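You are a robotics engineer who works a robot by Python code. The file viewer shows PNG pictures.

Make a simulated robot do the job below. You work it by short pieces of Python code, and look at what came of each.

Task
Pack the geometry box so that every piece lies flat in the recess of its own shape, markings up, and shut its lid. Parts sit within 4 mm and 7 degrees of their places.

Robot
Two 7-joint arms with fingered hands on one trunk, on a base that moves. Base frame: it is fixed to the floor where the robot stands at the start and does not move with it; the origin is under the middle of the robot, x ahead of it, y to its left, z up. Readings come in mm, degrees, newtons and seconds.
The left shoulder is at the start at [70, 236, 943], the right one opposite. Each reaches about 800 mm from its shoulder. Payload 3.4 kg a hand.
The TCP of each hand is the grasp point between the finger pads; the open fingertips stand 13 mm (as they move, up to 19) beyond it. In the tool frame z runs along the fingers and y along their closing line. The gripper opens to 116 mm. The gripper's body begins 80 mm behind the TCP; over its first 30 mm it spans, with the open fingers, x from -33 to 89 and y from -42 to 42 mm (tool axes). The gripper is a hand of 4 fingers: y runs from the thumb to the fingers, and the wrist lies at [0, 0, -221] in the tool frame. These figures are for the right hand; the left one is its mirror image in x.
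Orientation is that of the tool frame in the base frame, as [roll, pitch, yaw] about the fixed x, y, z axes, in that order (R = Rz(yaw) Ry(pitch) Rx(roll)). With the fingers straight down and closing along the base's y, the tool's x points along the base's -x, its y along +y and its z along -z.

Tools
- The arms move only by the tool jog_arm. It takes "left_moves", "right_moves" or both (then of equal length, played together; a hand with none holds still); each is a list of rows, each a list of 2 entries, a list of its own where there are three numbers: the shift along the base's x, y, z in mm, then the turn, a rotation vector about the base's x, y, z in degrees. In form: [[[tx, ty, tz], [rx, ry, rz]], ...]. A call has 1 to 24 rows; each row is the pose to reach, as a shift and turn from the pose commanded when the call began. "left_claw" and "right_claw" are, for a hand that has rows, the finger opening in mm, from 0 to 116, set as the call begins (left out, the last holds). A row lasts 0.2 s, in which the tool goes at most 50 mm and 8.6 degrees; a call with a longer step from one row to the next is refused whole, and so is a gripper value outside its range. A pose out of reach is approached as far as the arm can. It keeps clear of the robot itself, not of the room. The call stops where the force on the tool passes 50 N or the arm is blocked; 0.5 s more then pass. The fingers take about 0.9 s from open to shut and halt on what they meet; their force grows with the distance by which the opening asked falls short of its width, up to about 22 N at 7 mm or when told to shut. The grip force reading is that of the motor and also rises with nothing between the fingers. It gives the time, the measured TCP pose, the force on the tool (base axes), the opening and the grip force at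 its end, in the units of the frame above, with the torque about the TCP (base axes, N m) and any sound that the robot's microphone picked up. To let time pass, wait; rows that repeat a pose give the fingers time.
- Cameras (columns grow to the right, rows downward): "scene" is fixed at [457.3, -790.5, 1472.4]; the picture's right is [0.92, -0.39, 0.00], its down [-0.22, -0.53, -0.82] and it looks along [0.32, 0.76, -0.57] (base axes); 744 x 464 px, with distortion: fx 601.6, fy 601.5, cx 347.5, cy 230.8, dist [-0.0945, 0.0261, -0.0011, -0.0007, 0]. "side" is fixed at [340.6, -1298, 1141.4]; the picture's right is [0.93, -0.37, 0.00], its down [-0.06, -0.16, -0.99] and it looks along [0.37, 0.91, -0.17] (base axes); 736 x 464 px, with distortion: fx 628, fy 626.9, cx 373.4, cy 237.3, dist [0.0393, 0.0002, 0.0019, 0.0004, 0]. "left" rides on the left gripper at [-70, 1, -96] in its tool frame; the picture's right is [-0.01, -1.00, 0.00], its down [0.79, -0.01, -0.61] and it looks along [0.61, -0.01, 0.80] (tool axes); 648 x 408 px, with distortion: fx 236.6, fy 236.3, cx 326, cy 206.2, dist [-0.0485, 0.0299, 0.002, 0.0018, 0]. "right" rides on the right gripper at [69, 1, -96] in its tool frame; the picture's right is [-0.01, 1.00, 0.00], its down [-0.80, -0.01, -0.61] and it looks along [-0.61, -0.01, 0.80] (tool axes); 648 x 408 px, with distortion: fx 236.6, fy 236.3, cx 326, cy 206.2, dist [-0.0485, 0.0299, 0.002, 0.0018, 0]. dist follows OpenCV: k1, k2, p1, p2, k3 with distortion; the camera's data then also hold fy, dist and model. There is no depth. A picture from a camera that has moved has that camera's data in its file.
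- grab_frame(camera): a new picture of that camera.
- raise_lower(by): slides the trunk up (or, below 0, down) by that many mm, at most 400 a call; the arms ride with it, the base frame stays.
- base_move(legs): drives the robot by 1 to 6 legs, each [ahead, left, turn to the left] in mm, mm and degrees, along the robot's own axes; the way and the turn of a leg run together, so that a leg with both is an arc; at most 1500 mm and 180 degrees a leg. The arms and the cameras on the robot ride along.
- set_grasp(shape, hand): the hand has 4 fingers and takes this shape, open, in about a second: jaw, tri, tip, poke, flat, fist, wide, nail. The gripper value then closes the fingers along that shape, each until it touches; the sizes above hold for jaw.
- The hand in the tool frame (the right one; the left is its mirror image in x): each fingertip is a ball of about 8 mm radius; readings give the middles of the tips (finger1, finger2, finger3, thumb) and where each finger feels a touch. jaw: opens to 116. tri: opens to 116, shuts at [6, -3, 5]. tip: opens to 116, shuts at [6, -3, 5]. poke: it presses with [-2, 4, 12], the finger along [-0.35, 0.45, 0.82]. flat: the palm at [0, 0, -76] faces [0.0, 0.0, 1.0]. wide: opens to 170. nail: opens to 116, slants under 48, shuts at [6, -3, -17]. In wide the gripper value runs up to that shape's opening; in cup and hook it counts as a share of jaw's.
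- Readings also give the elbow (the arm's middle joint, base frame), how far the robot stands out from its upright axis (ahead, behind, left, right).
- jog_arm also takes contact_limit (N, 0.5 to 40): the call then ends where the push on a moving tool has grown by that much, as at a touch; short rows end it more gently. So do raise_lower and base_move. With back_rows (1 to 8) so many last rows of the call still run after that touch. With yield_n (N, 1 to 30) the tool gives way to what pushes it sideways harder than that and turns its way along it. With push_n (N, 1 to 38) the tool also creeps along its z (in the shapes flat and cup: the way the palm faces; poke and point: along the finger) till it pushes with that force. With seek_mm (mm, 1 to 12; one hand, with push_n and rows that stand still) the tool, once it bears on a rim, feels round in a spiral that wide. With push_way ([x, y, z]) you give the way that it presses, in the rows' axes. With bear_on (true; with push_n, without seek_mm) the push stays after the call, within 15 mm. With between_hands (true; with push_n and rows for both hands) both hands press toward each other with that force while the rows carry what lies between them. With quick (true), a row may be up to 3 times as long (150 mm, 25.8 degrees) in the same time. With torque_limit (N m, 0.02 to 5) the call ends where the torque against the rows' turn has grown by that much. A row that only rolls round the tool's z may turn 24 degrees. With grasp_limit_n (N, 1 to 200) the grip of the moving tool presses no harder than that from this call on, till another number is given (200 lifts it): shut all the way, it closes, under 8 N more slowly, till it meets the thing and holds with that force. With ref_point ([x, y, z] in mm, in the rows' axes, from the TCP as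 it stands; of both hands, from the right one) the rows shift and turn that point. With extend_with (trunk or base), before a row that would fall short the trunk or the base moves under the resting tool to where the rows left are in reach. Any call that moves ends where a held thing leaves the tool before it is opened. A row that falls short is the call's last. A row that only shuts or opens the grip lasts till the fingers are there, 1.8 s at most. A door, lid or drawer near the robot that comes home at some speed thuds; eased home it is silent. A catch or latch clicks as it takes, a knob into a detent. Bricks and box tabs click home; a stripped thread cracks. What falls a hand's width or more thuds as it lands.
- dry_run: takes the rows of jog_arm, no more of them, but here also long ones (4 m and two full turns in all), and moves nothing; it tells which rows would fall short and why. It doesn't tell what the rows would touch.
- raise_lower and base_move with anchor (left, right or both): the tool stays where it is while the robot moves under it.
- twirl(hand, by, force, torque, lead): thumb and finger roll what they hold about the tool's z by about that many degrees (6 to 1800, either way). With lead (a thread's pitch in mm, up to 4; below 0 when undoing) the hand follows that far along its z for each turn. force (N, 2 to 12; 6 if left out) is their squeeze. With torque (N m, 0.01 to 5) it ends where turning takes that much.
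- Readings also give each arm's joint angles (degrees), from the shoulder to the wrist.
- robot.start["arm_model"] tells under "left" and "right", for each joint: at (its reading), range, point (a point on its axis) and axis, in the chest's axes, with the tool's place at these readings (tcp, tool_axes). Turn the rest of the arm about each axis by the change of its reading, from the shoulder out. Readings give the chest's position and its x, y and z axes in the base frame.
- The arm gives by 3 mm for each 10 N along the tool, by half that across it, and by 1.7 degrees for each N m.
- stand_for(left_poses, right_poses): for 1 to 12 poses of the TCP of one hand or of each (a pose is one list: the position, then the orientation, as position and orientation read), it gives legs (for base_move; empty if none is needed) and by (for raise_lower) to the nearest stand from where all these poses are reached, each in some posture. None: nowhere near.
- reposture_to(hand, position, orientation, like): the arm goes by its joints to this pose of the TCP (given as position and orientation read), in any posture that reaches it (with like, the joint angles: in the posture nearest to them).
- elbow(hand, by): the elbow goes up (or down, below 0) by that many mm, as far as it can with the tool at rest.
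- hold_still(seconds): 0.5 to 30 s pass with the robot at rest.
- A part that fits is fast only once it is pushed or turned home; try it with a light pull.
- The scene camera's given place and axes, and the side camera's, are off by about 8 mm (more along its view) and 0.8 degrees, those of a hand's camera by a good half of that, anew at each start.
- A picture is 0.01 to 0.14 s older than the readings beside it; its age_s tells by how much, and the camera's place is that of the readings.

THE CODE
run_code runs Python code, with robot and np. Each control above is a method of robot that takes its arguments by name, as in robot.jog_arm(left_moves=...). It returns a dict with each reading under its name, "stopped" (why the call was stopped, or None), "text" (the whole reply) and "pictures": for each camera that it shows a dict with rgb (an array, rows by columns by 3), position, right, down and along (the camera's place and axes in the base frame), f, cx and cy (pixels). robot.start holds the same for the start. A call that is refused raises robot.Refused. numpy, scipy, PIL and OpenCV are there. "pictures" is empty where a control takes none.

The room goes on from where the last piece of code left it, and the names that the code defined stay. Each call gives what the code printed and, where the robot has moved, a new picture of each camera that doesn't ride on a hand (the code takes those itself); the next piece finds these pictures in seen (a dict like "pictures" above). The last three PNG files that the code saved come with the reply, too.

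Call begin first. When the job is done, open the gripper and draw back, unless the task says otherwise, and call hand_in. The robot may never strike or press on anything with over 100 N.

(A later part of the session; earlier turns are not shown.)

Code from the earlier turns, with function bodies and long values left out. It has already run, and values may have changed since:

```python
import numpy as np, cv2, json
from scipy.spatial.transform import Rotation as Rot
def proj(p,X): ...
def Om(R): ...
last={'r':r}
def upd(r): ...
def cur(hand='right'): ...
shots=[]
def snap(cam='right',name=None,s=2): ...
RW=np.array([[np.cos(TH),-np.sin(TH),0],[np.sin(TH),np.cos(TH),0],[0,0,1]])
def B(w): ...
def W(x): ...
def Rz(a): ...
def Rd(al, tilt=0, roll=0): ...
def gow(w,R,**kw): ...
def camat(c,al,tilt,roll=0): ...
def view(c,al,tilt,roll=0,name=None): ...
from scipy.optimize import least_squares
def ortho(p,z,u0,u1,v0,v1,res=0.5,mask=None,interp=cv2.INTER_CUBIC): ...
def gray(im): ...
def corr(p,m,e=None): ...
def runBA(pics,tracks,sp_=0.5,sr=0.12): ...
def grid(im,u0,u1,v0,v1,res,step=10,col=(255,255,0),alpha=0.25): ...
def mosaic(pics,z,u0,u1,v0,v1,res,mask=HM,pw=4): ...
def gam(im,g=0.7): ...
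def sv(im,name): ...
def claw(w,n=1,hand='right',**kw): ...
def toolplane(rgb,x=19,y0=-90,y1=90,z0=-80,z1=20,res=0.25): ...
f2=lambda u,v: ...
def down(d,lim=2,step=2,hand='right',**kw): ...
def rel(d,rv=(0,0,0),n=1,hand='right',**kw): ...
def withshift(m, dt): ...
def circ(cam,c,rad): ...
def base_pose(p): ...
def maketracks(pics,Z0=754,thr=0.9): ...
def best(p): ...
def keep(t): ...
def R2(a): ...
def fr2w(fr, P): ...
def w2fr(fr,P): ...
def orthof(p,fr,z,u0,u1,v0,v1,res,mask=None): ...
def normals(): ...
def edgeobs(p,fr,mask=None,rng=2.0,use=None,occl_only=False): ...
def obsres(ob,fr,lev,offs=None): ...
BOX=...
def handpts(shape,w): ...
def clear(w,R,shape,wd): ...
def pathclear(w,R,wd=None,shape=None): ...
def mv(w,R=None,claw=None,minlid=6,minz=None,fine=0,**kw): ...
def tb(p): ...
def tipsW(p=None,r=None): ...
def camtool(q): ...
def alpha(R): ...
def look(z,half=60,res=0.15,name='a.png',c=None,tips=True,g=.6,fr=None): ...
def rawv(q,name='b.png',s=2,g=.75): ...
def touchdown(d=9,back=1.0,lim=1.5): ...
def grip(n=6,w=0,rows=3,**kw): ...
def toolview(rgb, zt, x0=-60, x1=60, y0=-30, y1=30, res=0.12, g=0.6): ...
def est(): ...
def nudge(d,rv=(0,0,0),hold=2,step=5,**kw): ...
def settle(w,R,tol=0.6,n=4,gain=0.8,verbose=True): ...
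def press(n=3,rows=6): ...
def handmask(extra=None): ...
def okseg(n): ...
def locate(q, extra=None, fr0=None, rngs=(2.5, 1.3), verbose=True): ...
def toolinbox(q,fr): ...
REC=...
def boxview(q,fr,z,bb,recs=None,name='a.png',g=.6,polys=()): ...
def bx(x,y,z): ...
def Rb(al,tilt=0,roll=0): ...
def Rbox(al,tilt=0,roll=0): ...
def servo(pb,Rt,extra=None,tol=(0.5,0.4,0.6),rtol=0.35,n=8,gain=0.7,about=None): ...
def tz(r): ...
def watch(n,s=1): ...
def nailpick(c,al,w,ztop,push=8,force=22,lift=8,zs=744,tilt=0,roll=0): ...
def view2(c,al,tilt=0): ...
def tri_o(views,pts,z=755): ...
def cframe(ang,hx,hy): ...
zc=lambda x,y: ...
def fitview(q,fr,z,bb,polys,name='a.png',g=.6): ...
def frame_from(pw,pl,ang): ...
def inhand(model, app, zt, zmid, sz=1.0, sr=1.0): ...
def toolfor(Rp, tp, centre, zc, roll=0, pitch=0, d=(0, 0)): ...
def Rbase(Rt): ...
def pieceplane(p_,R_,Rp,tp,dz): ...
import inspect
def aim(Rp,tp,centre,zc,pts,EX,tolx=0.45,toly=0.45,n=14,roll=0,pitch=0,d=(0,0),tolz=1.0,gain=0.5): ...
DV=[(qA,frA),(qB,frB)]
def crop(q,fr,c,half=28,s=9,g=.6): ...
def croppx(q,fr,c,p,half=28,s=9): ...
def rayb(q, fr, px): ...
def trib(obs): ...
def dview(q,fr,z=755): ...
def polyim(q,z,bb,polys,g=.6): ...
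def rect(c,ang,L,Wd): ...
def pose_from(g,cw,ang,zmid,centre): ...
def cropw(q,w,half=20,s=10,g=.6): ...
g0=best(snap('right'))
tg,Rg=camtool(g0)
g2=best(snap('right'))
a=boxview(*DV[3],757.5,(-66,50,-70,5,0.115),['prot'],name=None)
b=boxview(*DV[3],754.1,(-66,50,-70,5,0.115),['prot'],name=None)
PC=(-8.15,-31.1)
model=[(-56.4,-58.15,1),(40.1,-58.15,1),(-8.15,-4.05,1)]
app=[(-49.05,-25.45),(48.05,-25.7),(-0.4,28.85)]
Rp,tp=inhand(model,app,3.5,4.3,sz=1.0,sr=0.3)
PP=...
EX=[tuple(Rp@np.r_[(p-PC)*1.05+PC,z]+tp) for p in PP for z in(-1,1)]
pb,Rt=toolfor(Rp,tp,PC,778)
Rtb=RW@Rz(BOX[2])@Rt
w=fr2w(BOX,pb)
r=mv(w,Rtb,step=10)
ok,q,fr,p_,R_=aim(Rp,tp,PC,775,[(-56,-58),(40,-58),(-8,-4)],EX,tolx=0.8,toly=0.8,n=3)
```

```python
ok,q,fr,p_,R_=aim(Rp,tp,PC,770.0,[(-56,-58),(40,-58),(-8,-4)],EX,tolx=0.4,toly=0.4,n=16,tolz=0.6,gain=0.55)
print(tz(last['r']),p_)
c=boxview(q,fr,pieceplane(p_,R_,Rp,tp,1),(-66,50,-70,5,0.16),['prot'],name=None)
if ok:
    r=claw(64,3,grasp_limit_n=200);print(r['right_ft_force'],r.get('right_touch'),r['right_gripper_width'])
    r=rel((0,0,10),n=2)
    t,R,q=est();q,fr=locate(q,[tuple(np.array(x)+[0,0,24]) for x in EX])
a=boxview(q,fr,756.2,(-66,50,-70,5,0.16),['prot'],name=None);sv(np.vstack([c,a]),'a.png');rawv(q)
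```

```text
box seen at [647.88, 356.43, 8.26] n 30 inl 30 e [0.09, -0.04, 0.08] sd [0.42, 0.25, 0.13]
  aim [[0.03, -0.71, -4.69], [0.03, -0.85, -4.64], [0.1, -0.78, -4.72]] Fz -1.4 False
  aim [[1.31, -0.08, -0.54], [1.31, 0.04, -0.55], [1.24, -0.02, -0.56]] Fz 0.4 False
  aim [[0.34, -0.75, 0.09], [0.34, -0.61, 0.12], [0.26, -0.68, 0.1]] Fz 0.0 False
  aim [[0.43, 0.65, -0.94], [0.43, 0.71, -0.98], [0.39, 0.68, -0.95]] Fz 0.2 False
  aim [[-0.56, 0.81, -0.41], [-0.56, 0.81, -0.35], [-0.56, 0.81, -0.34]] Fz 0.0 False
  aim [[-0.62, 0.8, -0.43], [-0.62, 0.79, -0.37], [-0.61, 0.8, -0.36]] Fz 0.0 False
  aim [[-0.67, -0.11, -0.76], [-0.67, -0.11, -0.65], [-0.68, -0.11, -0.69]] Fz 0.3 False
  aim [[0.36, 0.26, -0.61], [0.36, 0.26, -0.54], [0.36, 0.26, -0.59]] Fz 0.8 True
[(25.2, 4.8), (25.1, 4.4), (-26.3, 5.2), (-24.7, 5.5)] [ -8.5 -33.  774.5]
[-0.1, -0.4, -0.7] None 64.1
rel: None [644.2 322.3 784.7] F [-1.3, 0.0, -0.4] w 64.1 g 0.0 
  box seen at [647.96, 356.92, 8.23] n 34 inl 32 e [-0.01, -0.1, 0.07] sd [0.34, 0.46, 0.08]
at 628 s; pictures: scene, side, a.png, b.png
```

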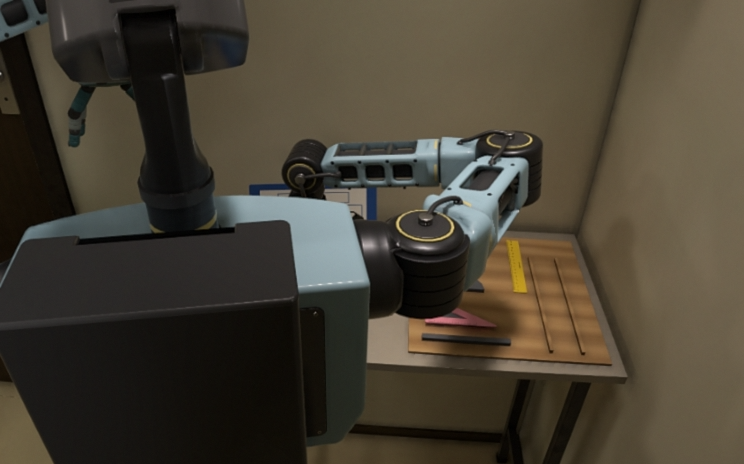

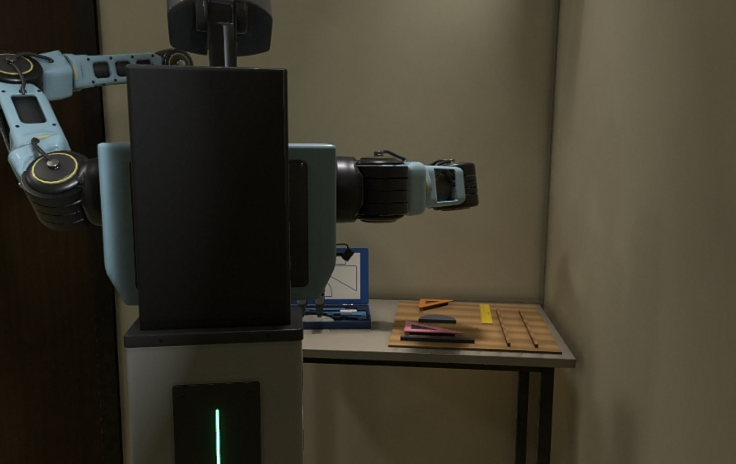

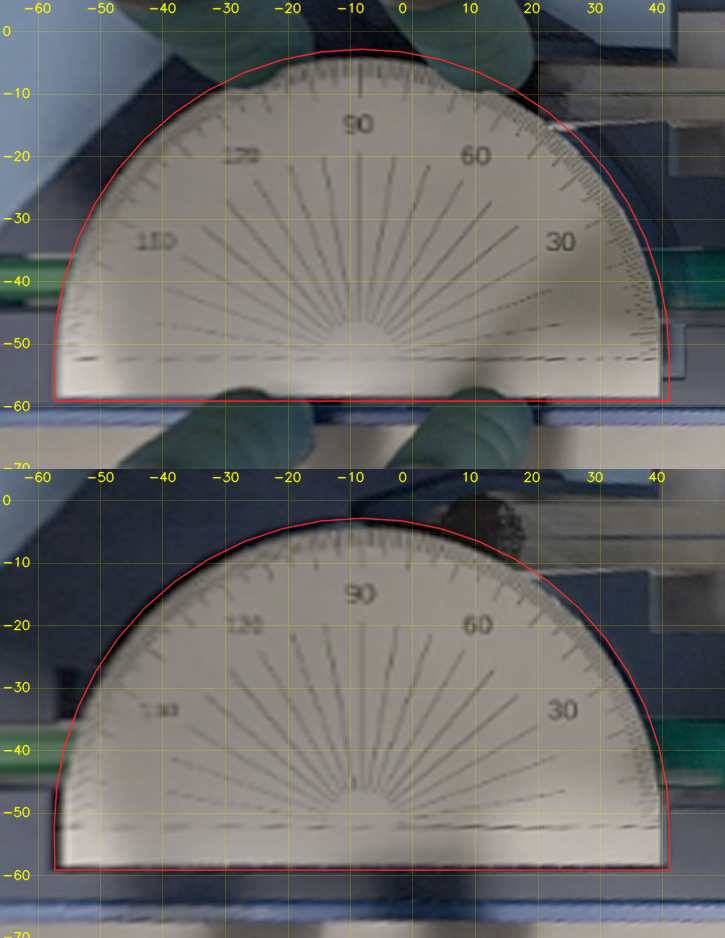

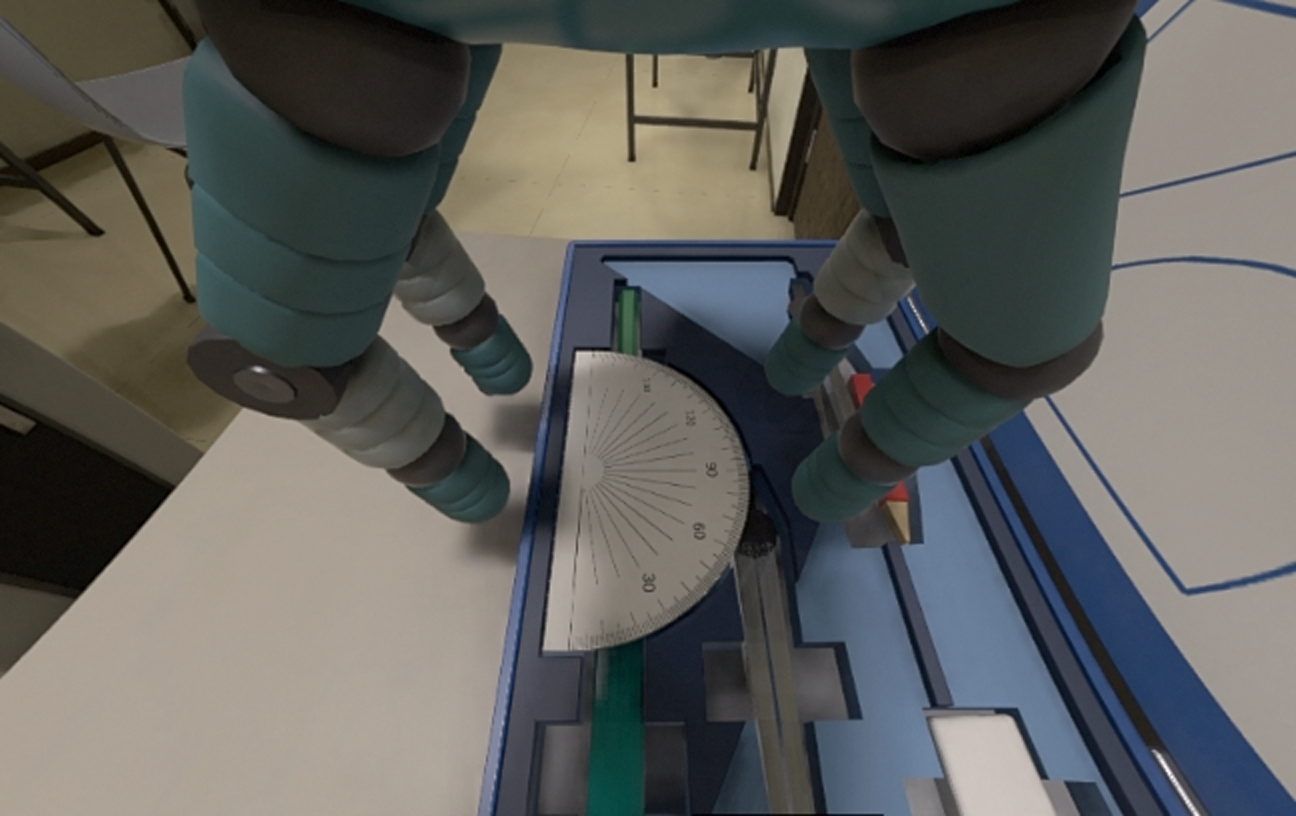

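```python
r=mv((700,335,810),Rb(90),step=15)
r=mv((850,380,825),Rd(40),step=25,rstep=7)
r=mv((930,440,820),Rd(-35),step=20,rstep=7);upd(robot.hold_still(seconds=.5))
t,R,qw=est();rawv(qw,'a.png',g=.6)
idx=[i for i,s in enumerate(shots) if s.get('cam')=='right' and np.linalg.norm(W(s['tcp'])-[1083.5,400.2,755.3])<3];print(idx)
qv=best(shots[idx[-1]]);rawv(qv,'b.png',g=.6)
print(last['r']['right_joint angles'])
```

```text
at [702.3 334.9 809.7] err [ 2.3 -0.1 -0.3] rot [0.1 0.  0.2] clr [ 58. 152. 772.] elb u 986 q7 68 F [0.3, -0.6, 0.1] w 64.1
at [850.2 382.4 824.9] err [ 0.2  2.4 -0.1] rot [-0.4  0.2 -0.3] clr [ 52. 114. 797.] elb u 1053 q7 98 F [0.5, -0.3, -0.4] w 64.1
at [929.6 440.1 818.2] err [-0.4  0.1 -1.8] rot [ 0.2 -0.2  0.1] clr [ 84.  56. 807.] elb u 1056 q7 155 F [0.1, 0.5, -0.2] w 64.1
[182, 183, 184, 185]
[86.9, 79.7, -91.4, 95.8, -91.4, 85.4, 154.8]
at 635 s; pictures: scene, side, a.png, b.png
```

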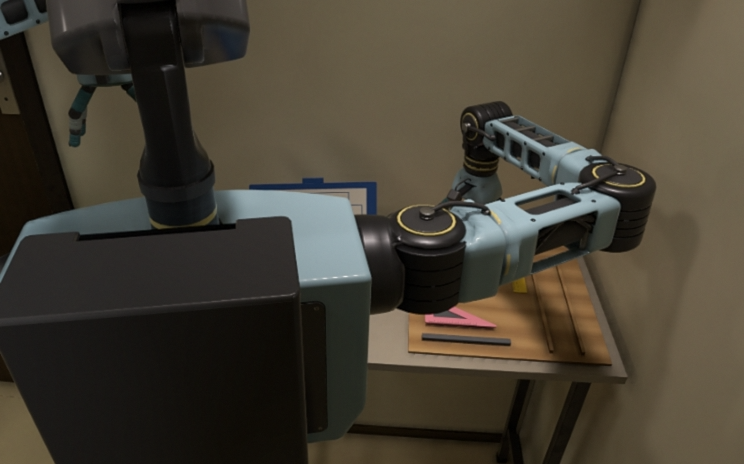

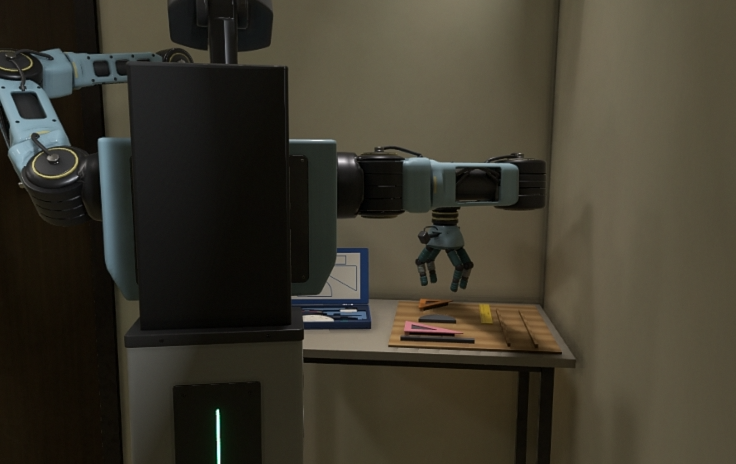

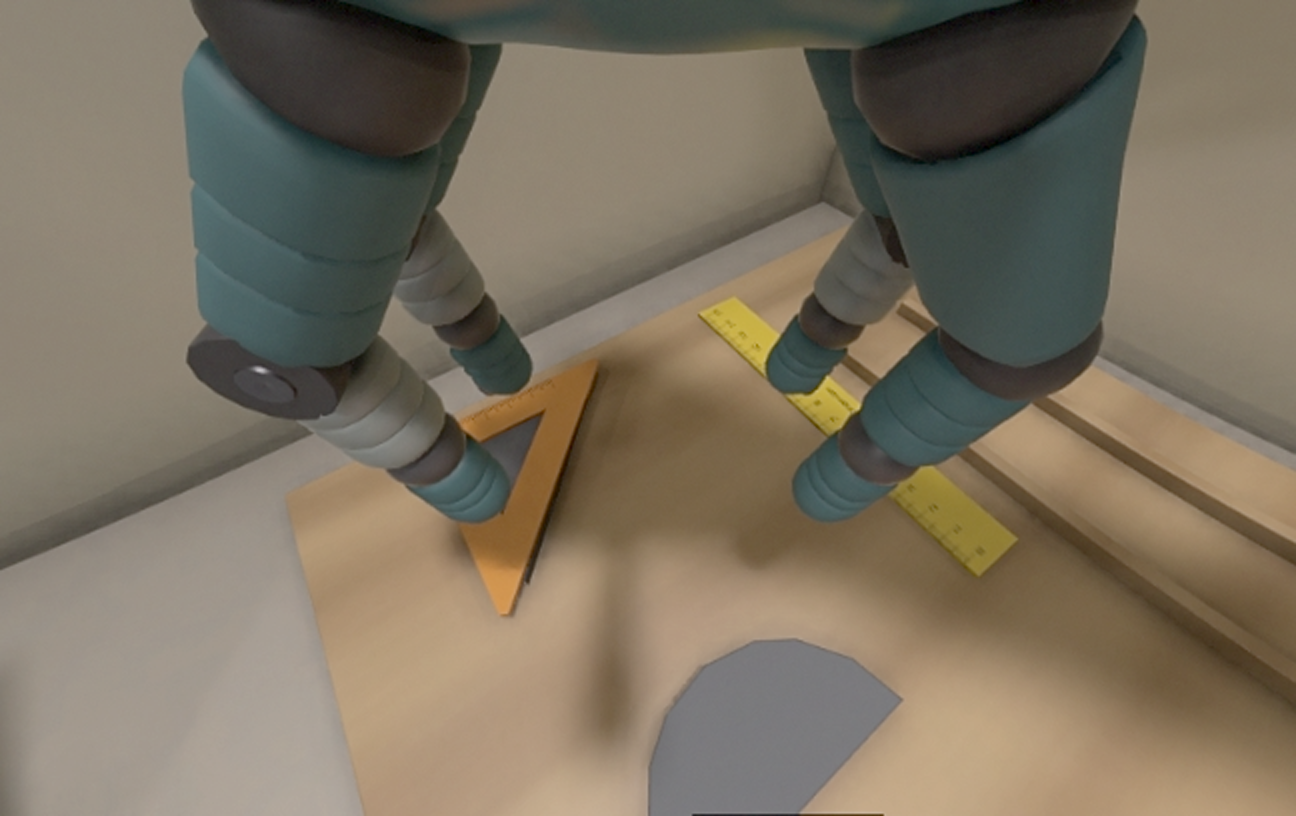

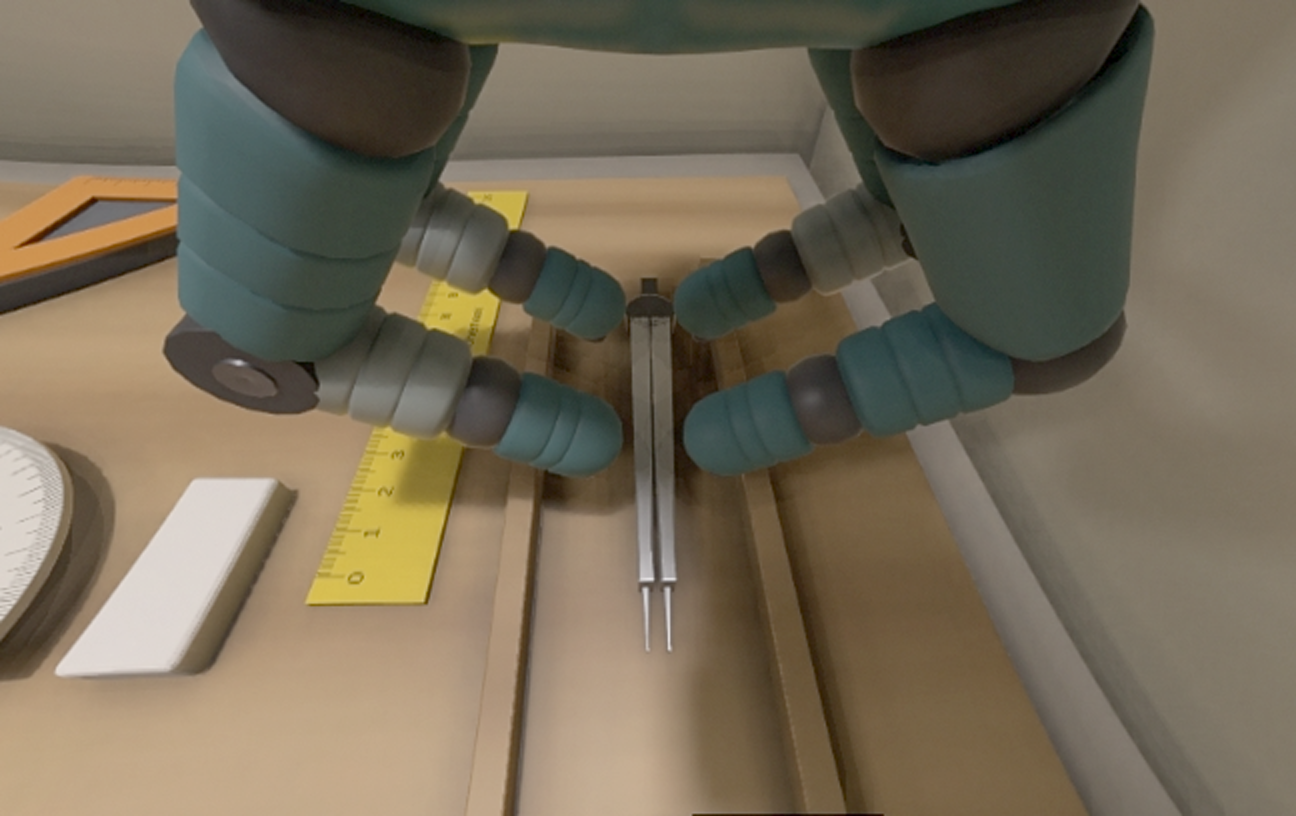

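```python
def rayw(q,p,s=2):
    px=np.array([647-((p[0]+.5)/s-.5),407-((p[1]+.5)/s-.5)]);o=W(q['position'])
    f=lambda x:(proj(q,B([x[0],x[1],743.5])[None])[0]-px)
    x=least_squares(f,[1100,520]).x;d=np.r_[x,743.5]-o;return o,d/np.linalg.norm(d),x
for pa,pb_ in [((822,200),(808,170)),((835,152),(826,105)),((822,202),(803,154))]:
    o1,d1,x1=rayw(qw,pa);o2,d2,x2=rayw(qv,pb_);s_=np.linalg.solve(np.c_[d1[:2],-d2[:2]],(o2-o1)[:2]);print(o1+d1*s_[0],o2+d2*s_[1],x1,x2)
print([rayw(qw,p)[2] for p in [(0,568),(287,496),(840,230)]])
```

```text
[1177.4  572.6  735. ] [1177.4  572.6  728.9] [1163.4  563.5] [1165.2  543.2]
[1178.2  574.4  767.7] [1178.2  574.4  759.2] [1227.2  606.4] [1195.9  617.1]
[1170.5  567.7  737.9] [1170.5  567.7  739.5] [1161.4  561.8] [1167.1  558.9]
[array([739.7, 559. ]), array([822.1, 533.4]), array([1144.9,  532.3])]
at 635 s; pictures: none, as the robot has not moved
```

```python
_src=inspect.getsource(clear).replace('555-X','575-X');exec(_src)
r=mv((915,440,815),Rd(50),step=20,rstep=7)
r=mv((905,478,785),Rd(90),step=12,rstep=7,claw=80,grasp_limit_n=4);upd(robot.hold_still(seconds=.5))
qo=look(756.6,half=55,res=0.12,c=(912,480));rawv(qo)
```

```text
at [914.2 441.7 815.5] err [-0.8  1.7  0.5] rot [ 0.1 -0.1  0.1] clr [104.  67. 802.] elb u 1052 q7 72 F [-0.4, -0.1, -0.4] w 64.1
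at [905.  476.7 786.1] err [ 0.  -1.3  1.1] rot [ 0.2 -0.  -0.2] clr [ 86.  30. 772.] elb u 1026 q7 30 F [0.5, -0.8, 0.6] w 79.8
tool by camera [904.3 476.7 785.6] alpha 89.92
at 641 s; pictures: scene, side, a.png, b.png
```

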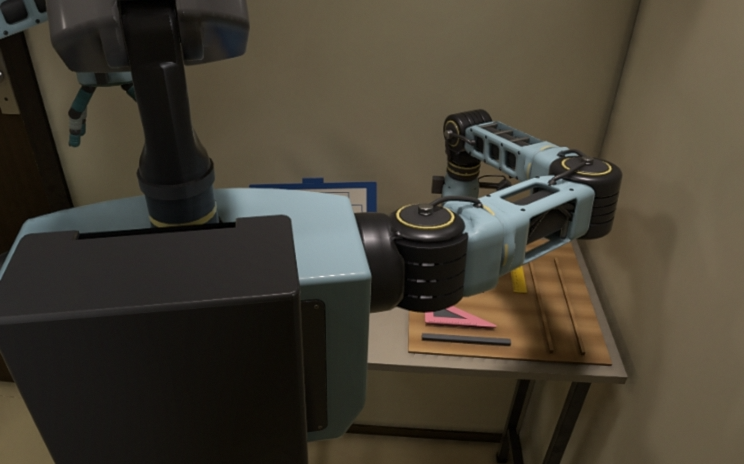

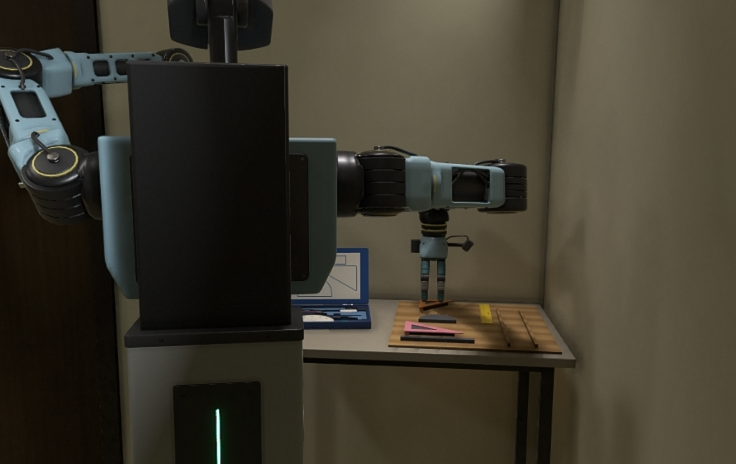

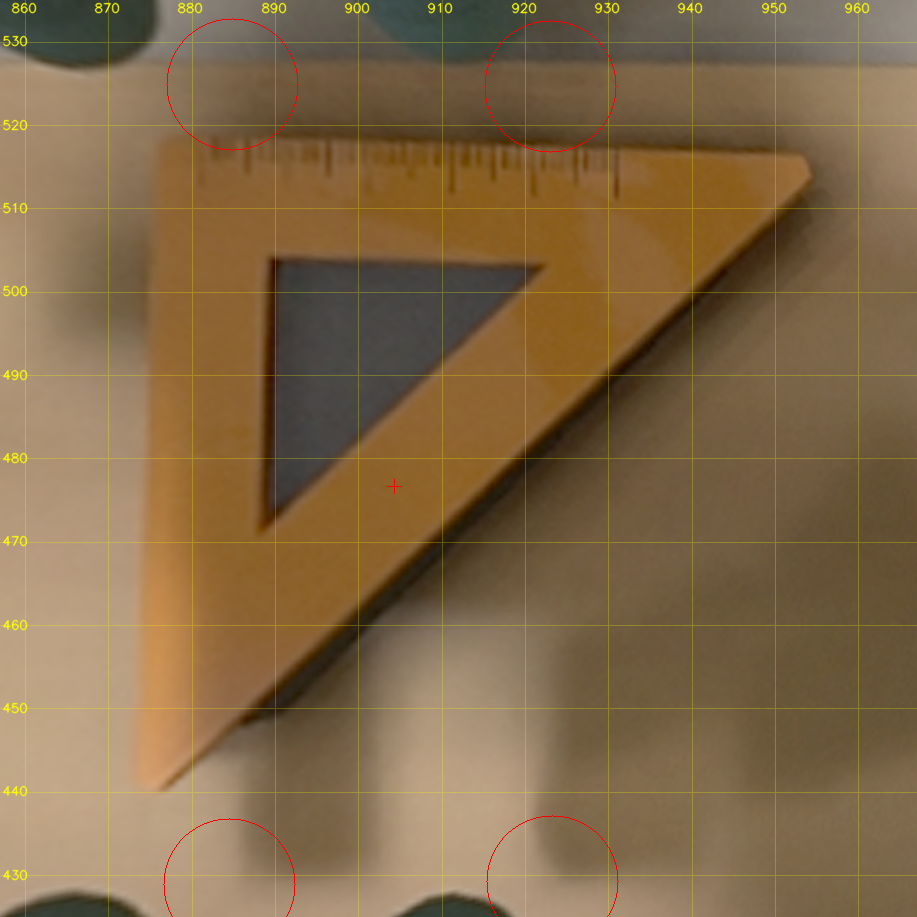

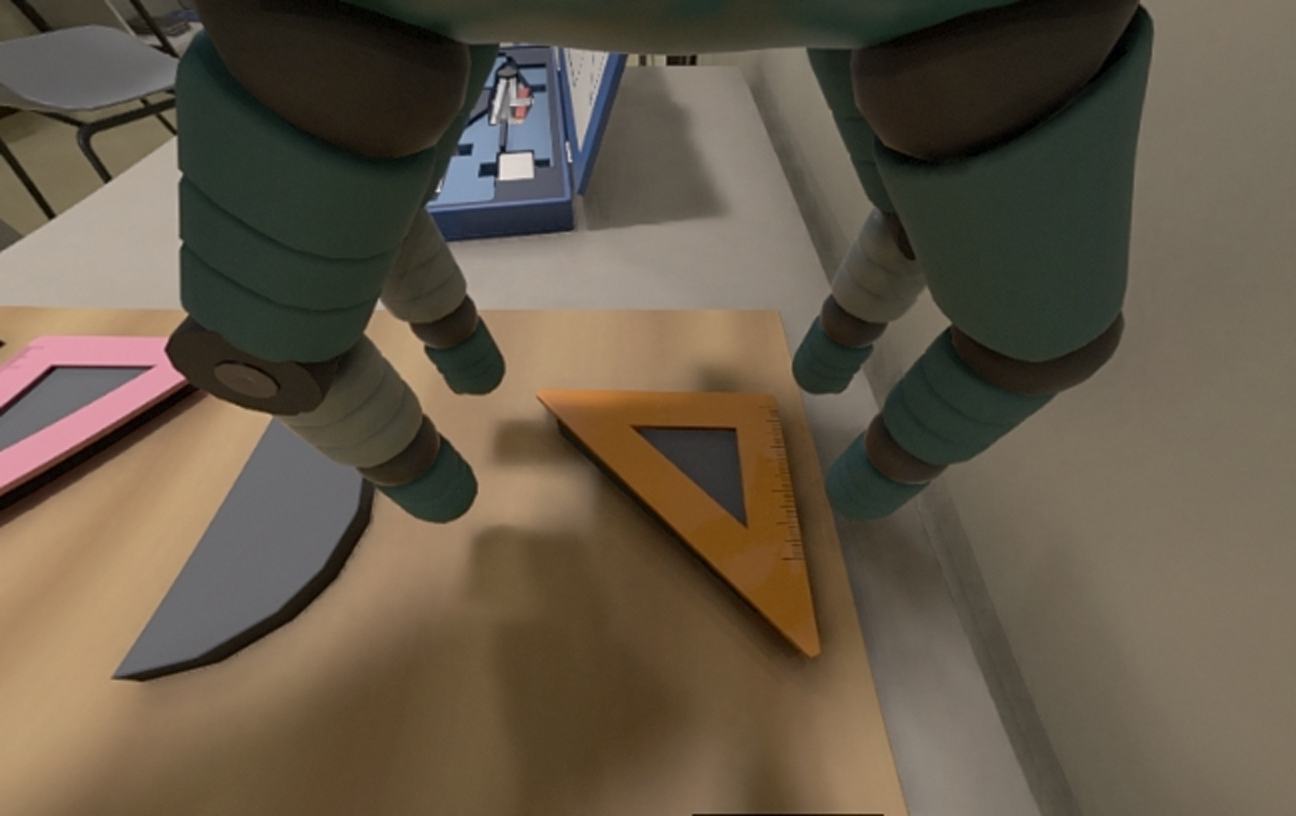

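```python
AO=133.05
r=mv((903,470,780),Rd(AO),step=10,rstep=6,claw=53)
t,R,q=est();print(t,alpha(R))
r=rel(np.array([900.8,492.0,776])-t,n=12,contact_limit=2.5)
upd(robot.hold_still(seconds=.5));print(last['r']['right_mean force'])
q=look(756.6,half=55,res=0.12,c=(905,487));rawv(q)
```

```text
at [903.2 467.1 779.4] err [ 0.2 -2.9 -0.6] rot [-0.2 -0.1  0.2] clr [ 87.  31. 767.] elb u 1032 q7 -12 F [0.7, -0.6, -0.1] w 52.7
[902.9 467.6 779.2] 133.19337223605666
rel: None [901.  494.5 774.1] F [-0.1, 0.2, 0.1] w 52.7 g 0.0 
[-0.02, -0.02, 0.02]
tool by camera [900.9 494.  774.7] alpha 133.12
at 646 s; pictures: scene, side, a.png, b.png
```

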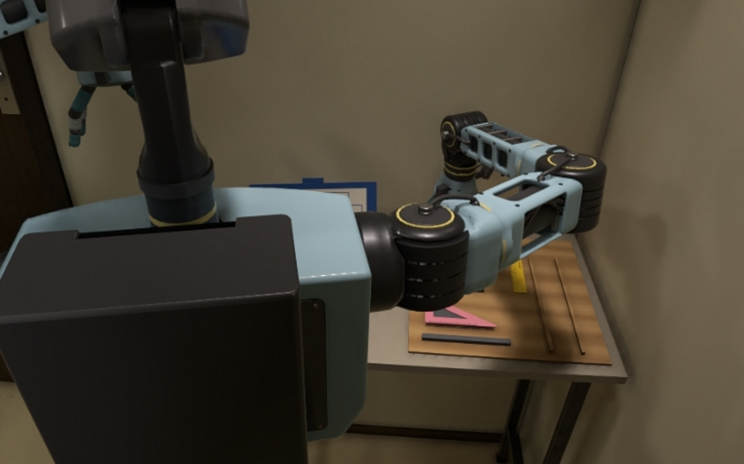

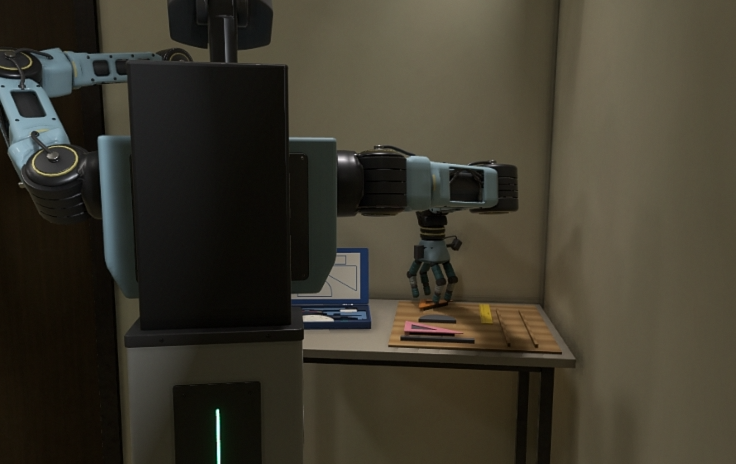

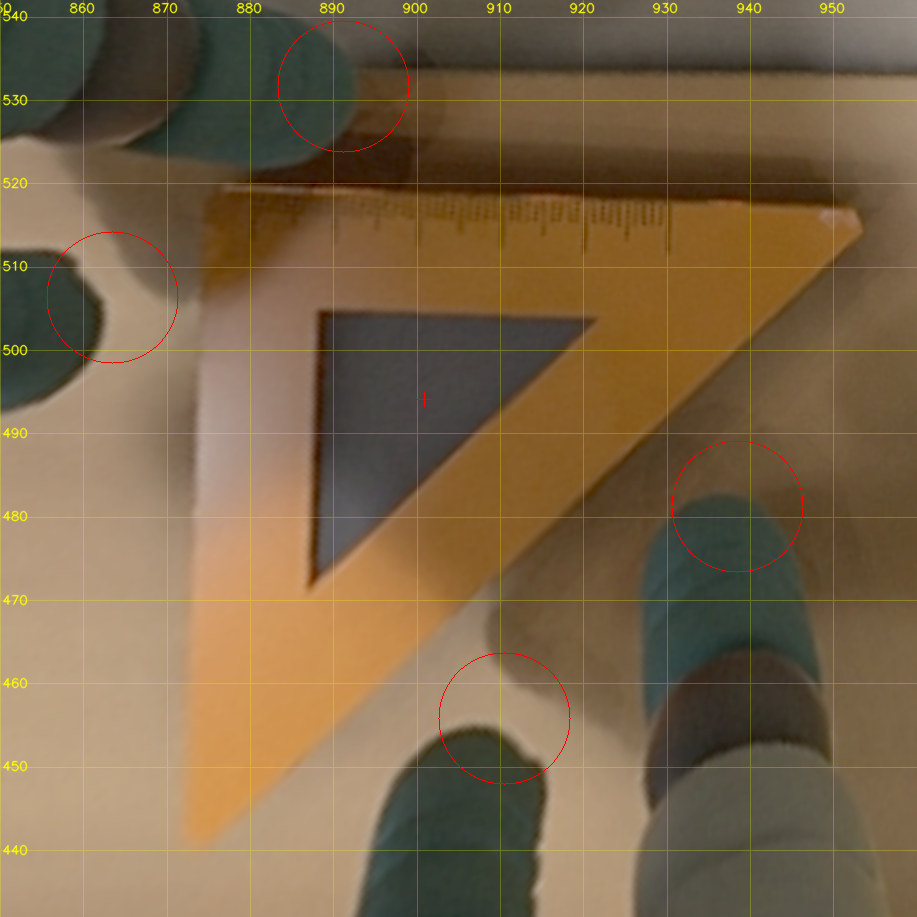

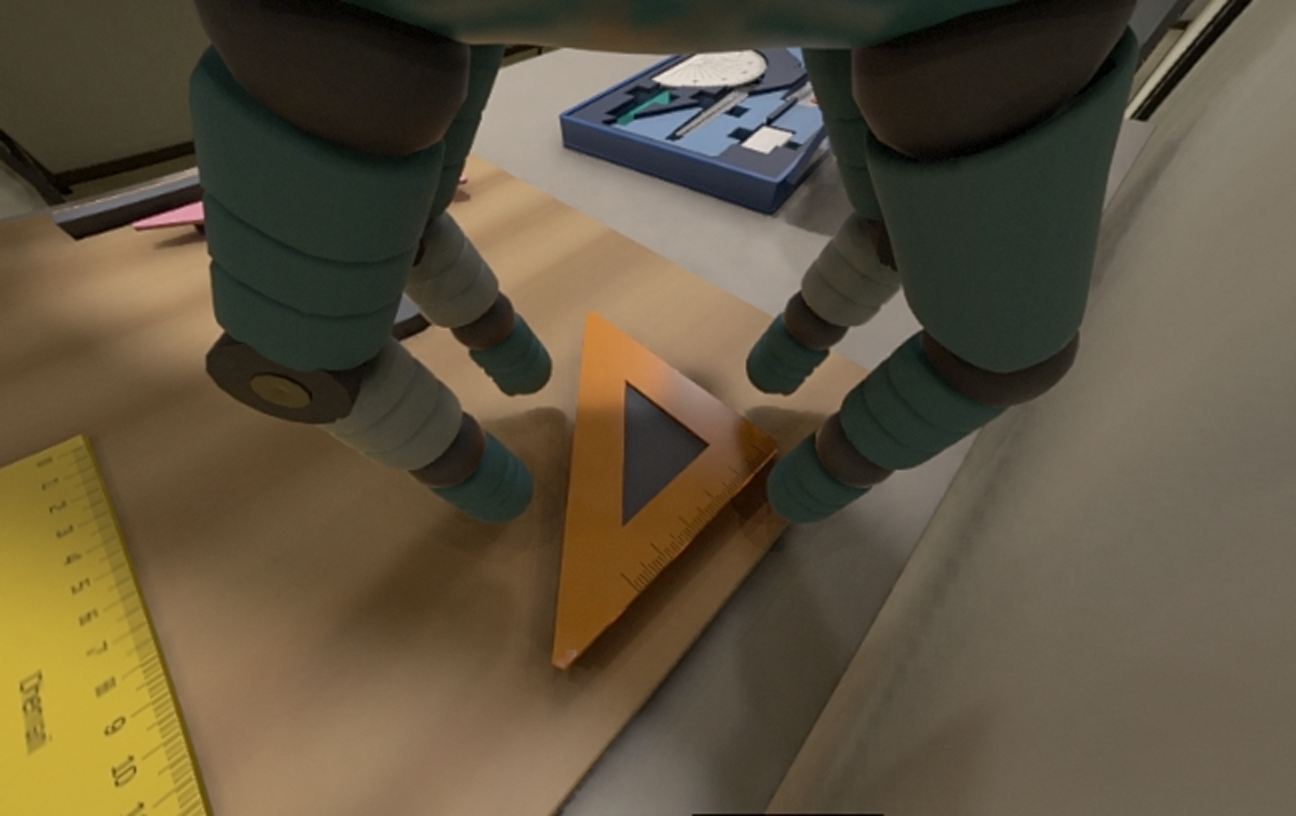

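```python
def level(w,R,n=7,tolz=0.3,tolxy=0.8):
    for k in range(n+1):
        t,Rc,q=est();tm=(t+W(cur()[0]))/2;e=np.array(w)-tm;er=W(Rot.from_matrix(R@Rc.T).as_rotvec(degrees=True));print(tm,e,er,last['r'].get('right_touch'))
        if (abs(e[2])<tolz and np.abs(e[:2]).max()<tolxy and np.abs(er[:2]).max()<0.35 and abs(er[2])<0.6) or k==n: break
        r=nudge(e*(.9 if np.linalg.norm(e)>3 else .6),er*.6,step=3)
    return q
level((899.9,492.6,770),Rd(AO),n=2,tolz=1.5)
r=down(8,2,1)
q=level((899.9,492.6,760.4),Rd(AO))
q=look(756.6,half=55,res=0.12,c=(905,487))
```

```text
[900.9 494.3 774.4] [-1.  -1.7 -4.4] [ 0.3  0.1 -0.1] None
[903.7 490.6 771.9] [-3.8  2.  -1.9] [ 0.2  0.1 -0.1] None
[898.2 494.  769.4] [ 1.7 -1.4  0.6] [-0.2  0.1 -0.1] None
down: None [897.3 494.  762.5] F [-1.0, 0.0, 0.1] T [-0.01, -0.01, 0.03] w 52.7
[897.2 494.2 762.4] [ 2.7 -1.6 -2. ] [-0.2  0.1 -0. ] None
[898.9 493.1 760.2] [ 1.  -0.5  0.2] [-0.2  0.  -0.1] None
[898.7 492.4 761.1] [ 1.2  0.2 -0.7] [-0.2  0.1 -0.1] None
[899.9 492.8 759.9] [ 0.  -0.2  0.5] [ 0.4  0.1 -0.1] [None, None, None, [15.9, -37.5, 14.4]]
[900.2 492.9 759.2] [-0.3 -0.3  1.2] [ 0.1 -0.1  0.2] None
[900.5 492.3 760.9] [-0.6  0.3 -0.5] [ 0.  -0.1  0.3] None
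[899.6 492.3 759.8] [0.3 0.3 0.6] [ 0.1 -0.  -0.2] None
[899.7 491.9 760.4] [0.2 0.7 0. ] [ 0.1 -0.1 -0.2] None
tool by camera [899.5 491.7 760.3] alpha 133.25
at 656 s; pictures: scene, side, a.png
```

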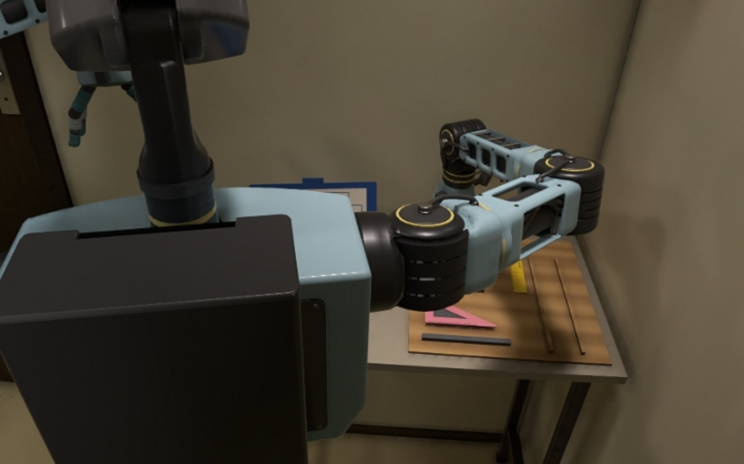

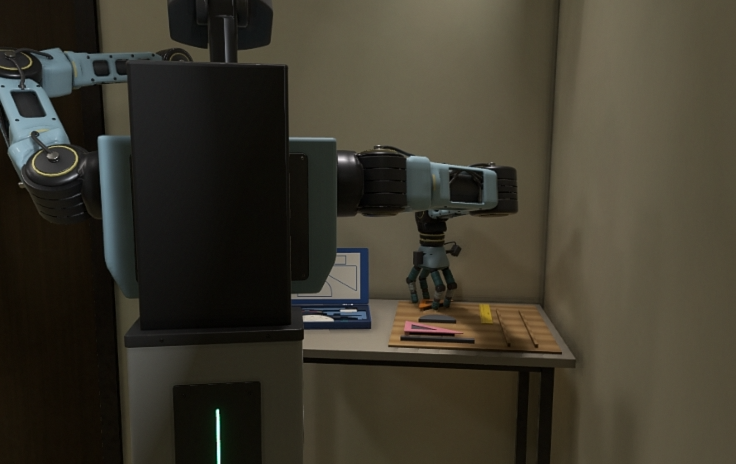

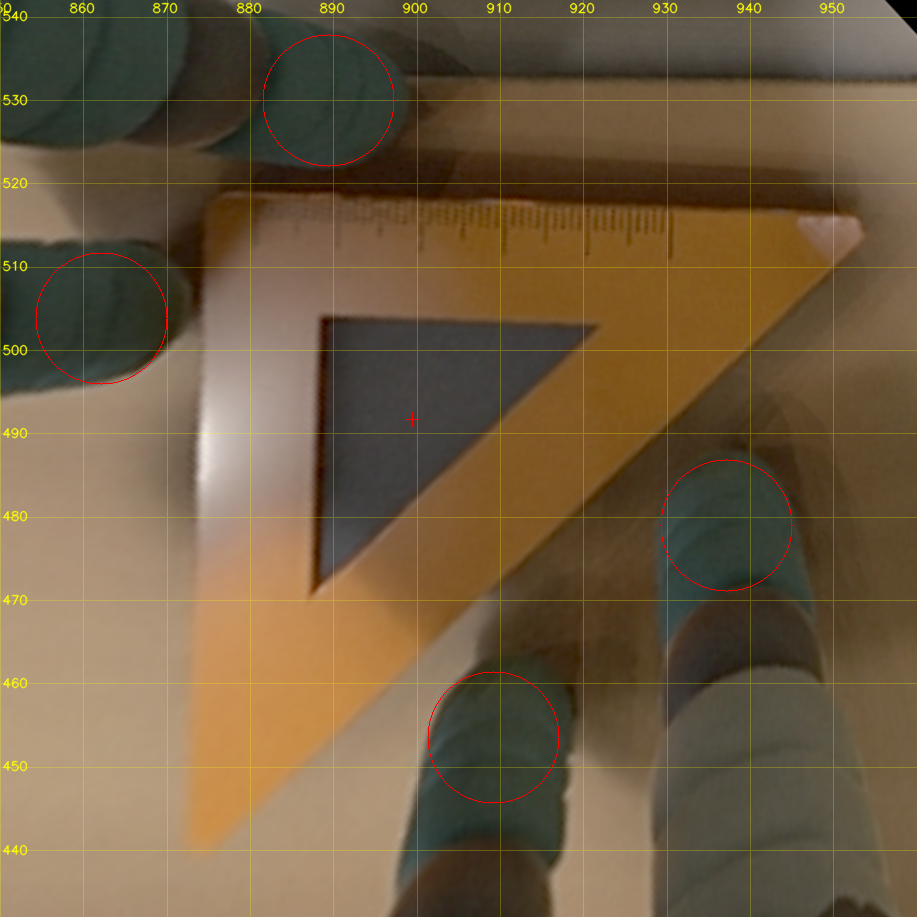

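```python
r=grip(3.5,0,5)
g0=best(snap('right'));tg,Rg=camtool(g0);print('tool',tg,alpha(Rg))
r=rel((0,-1,7),n=2)
g1=best(snap('right'))
watch(3)
g2=best(snap('right'))
sv(np.vstack([toolview(g['rgb'],3.6,-65,65,-28,42,0.13) for g in (g0,g2)]),'a.png');rawv(g2)
```

```text
grip None w 37.0 g 3.1 F [0.7, -0.8, 0.0] [900.  492.1 760.5] 
 tips [[19.8, 27.7, 4.8], [-19.7, 28.1, 5.2], [-19.0, -27.6, 4.9], [18.9, -25.9, 5.1]] 
 touch [[18.3, 22.0, 5.2], [-19.7, 21.1, 4.2], [-13.6, -23.4, 5.7], [15.5, -22.3, 4.6]]
tool [899.7 491.7 760.4] 133.2490568640545
rel: None [899.8 492.9 768.1] F [-1.1, -0.7, 0.2] w 37.0 g 3.5 [[19.0, 21.1, 5.1], [-18.6, 21.0, 5.1], [-13.6, -22.8, 4.8], [15.1, -21.3, 4.4]]
  t 659.4 w 37.0 g 3.7 Fz -0.06 z 768.2 [(22.4, 5.0), (21.2, 5.8), (-22.5, 5.3), (-21.8, 4.6)]
  t 660.4 w 37.0 g 3.4 Fz -0.31 z 768.2 [(21.5, 4.9), (20.5, 5.7), (-22.7, 5.5), (-21.8, 5.2)]
  t 661.4 w 37.0 g 4.1 Fz 0.19 z 768.1 [(21.9, 4.3), (22.1, 5.3), (-22.5, 4.9), (-21.4, 4.7)]
at 661 s; pictures: scene, side, a.png, b.png
```

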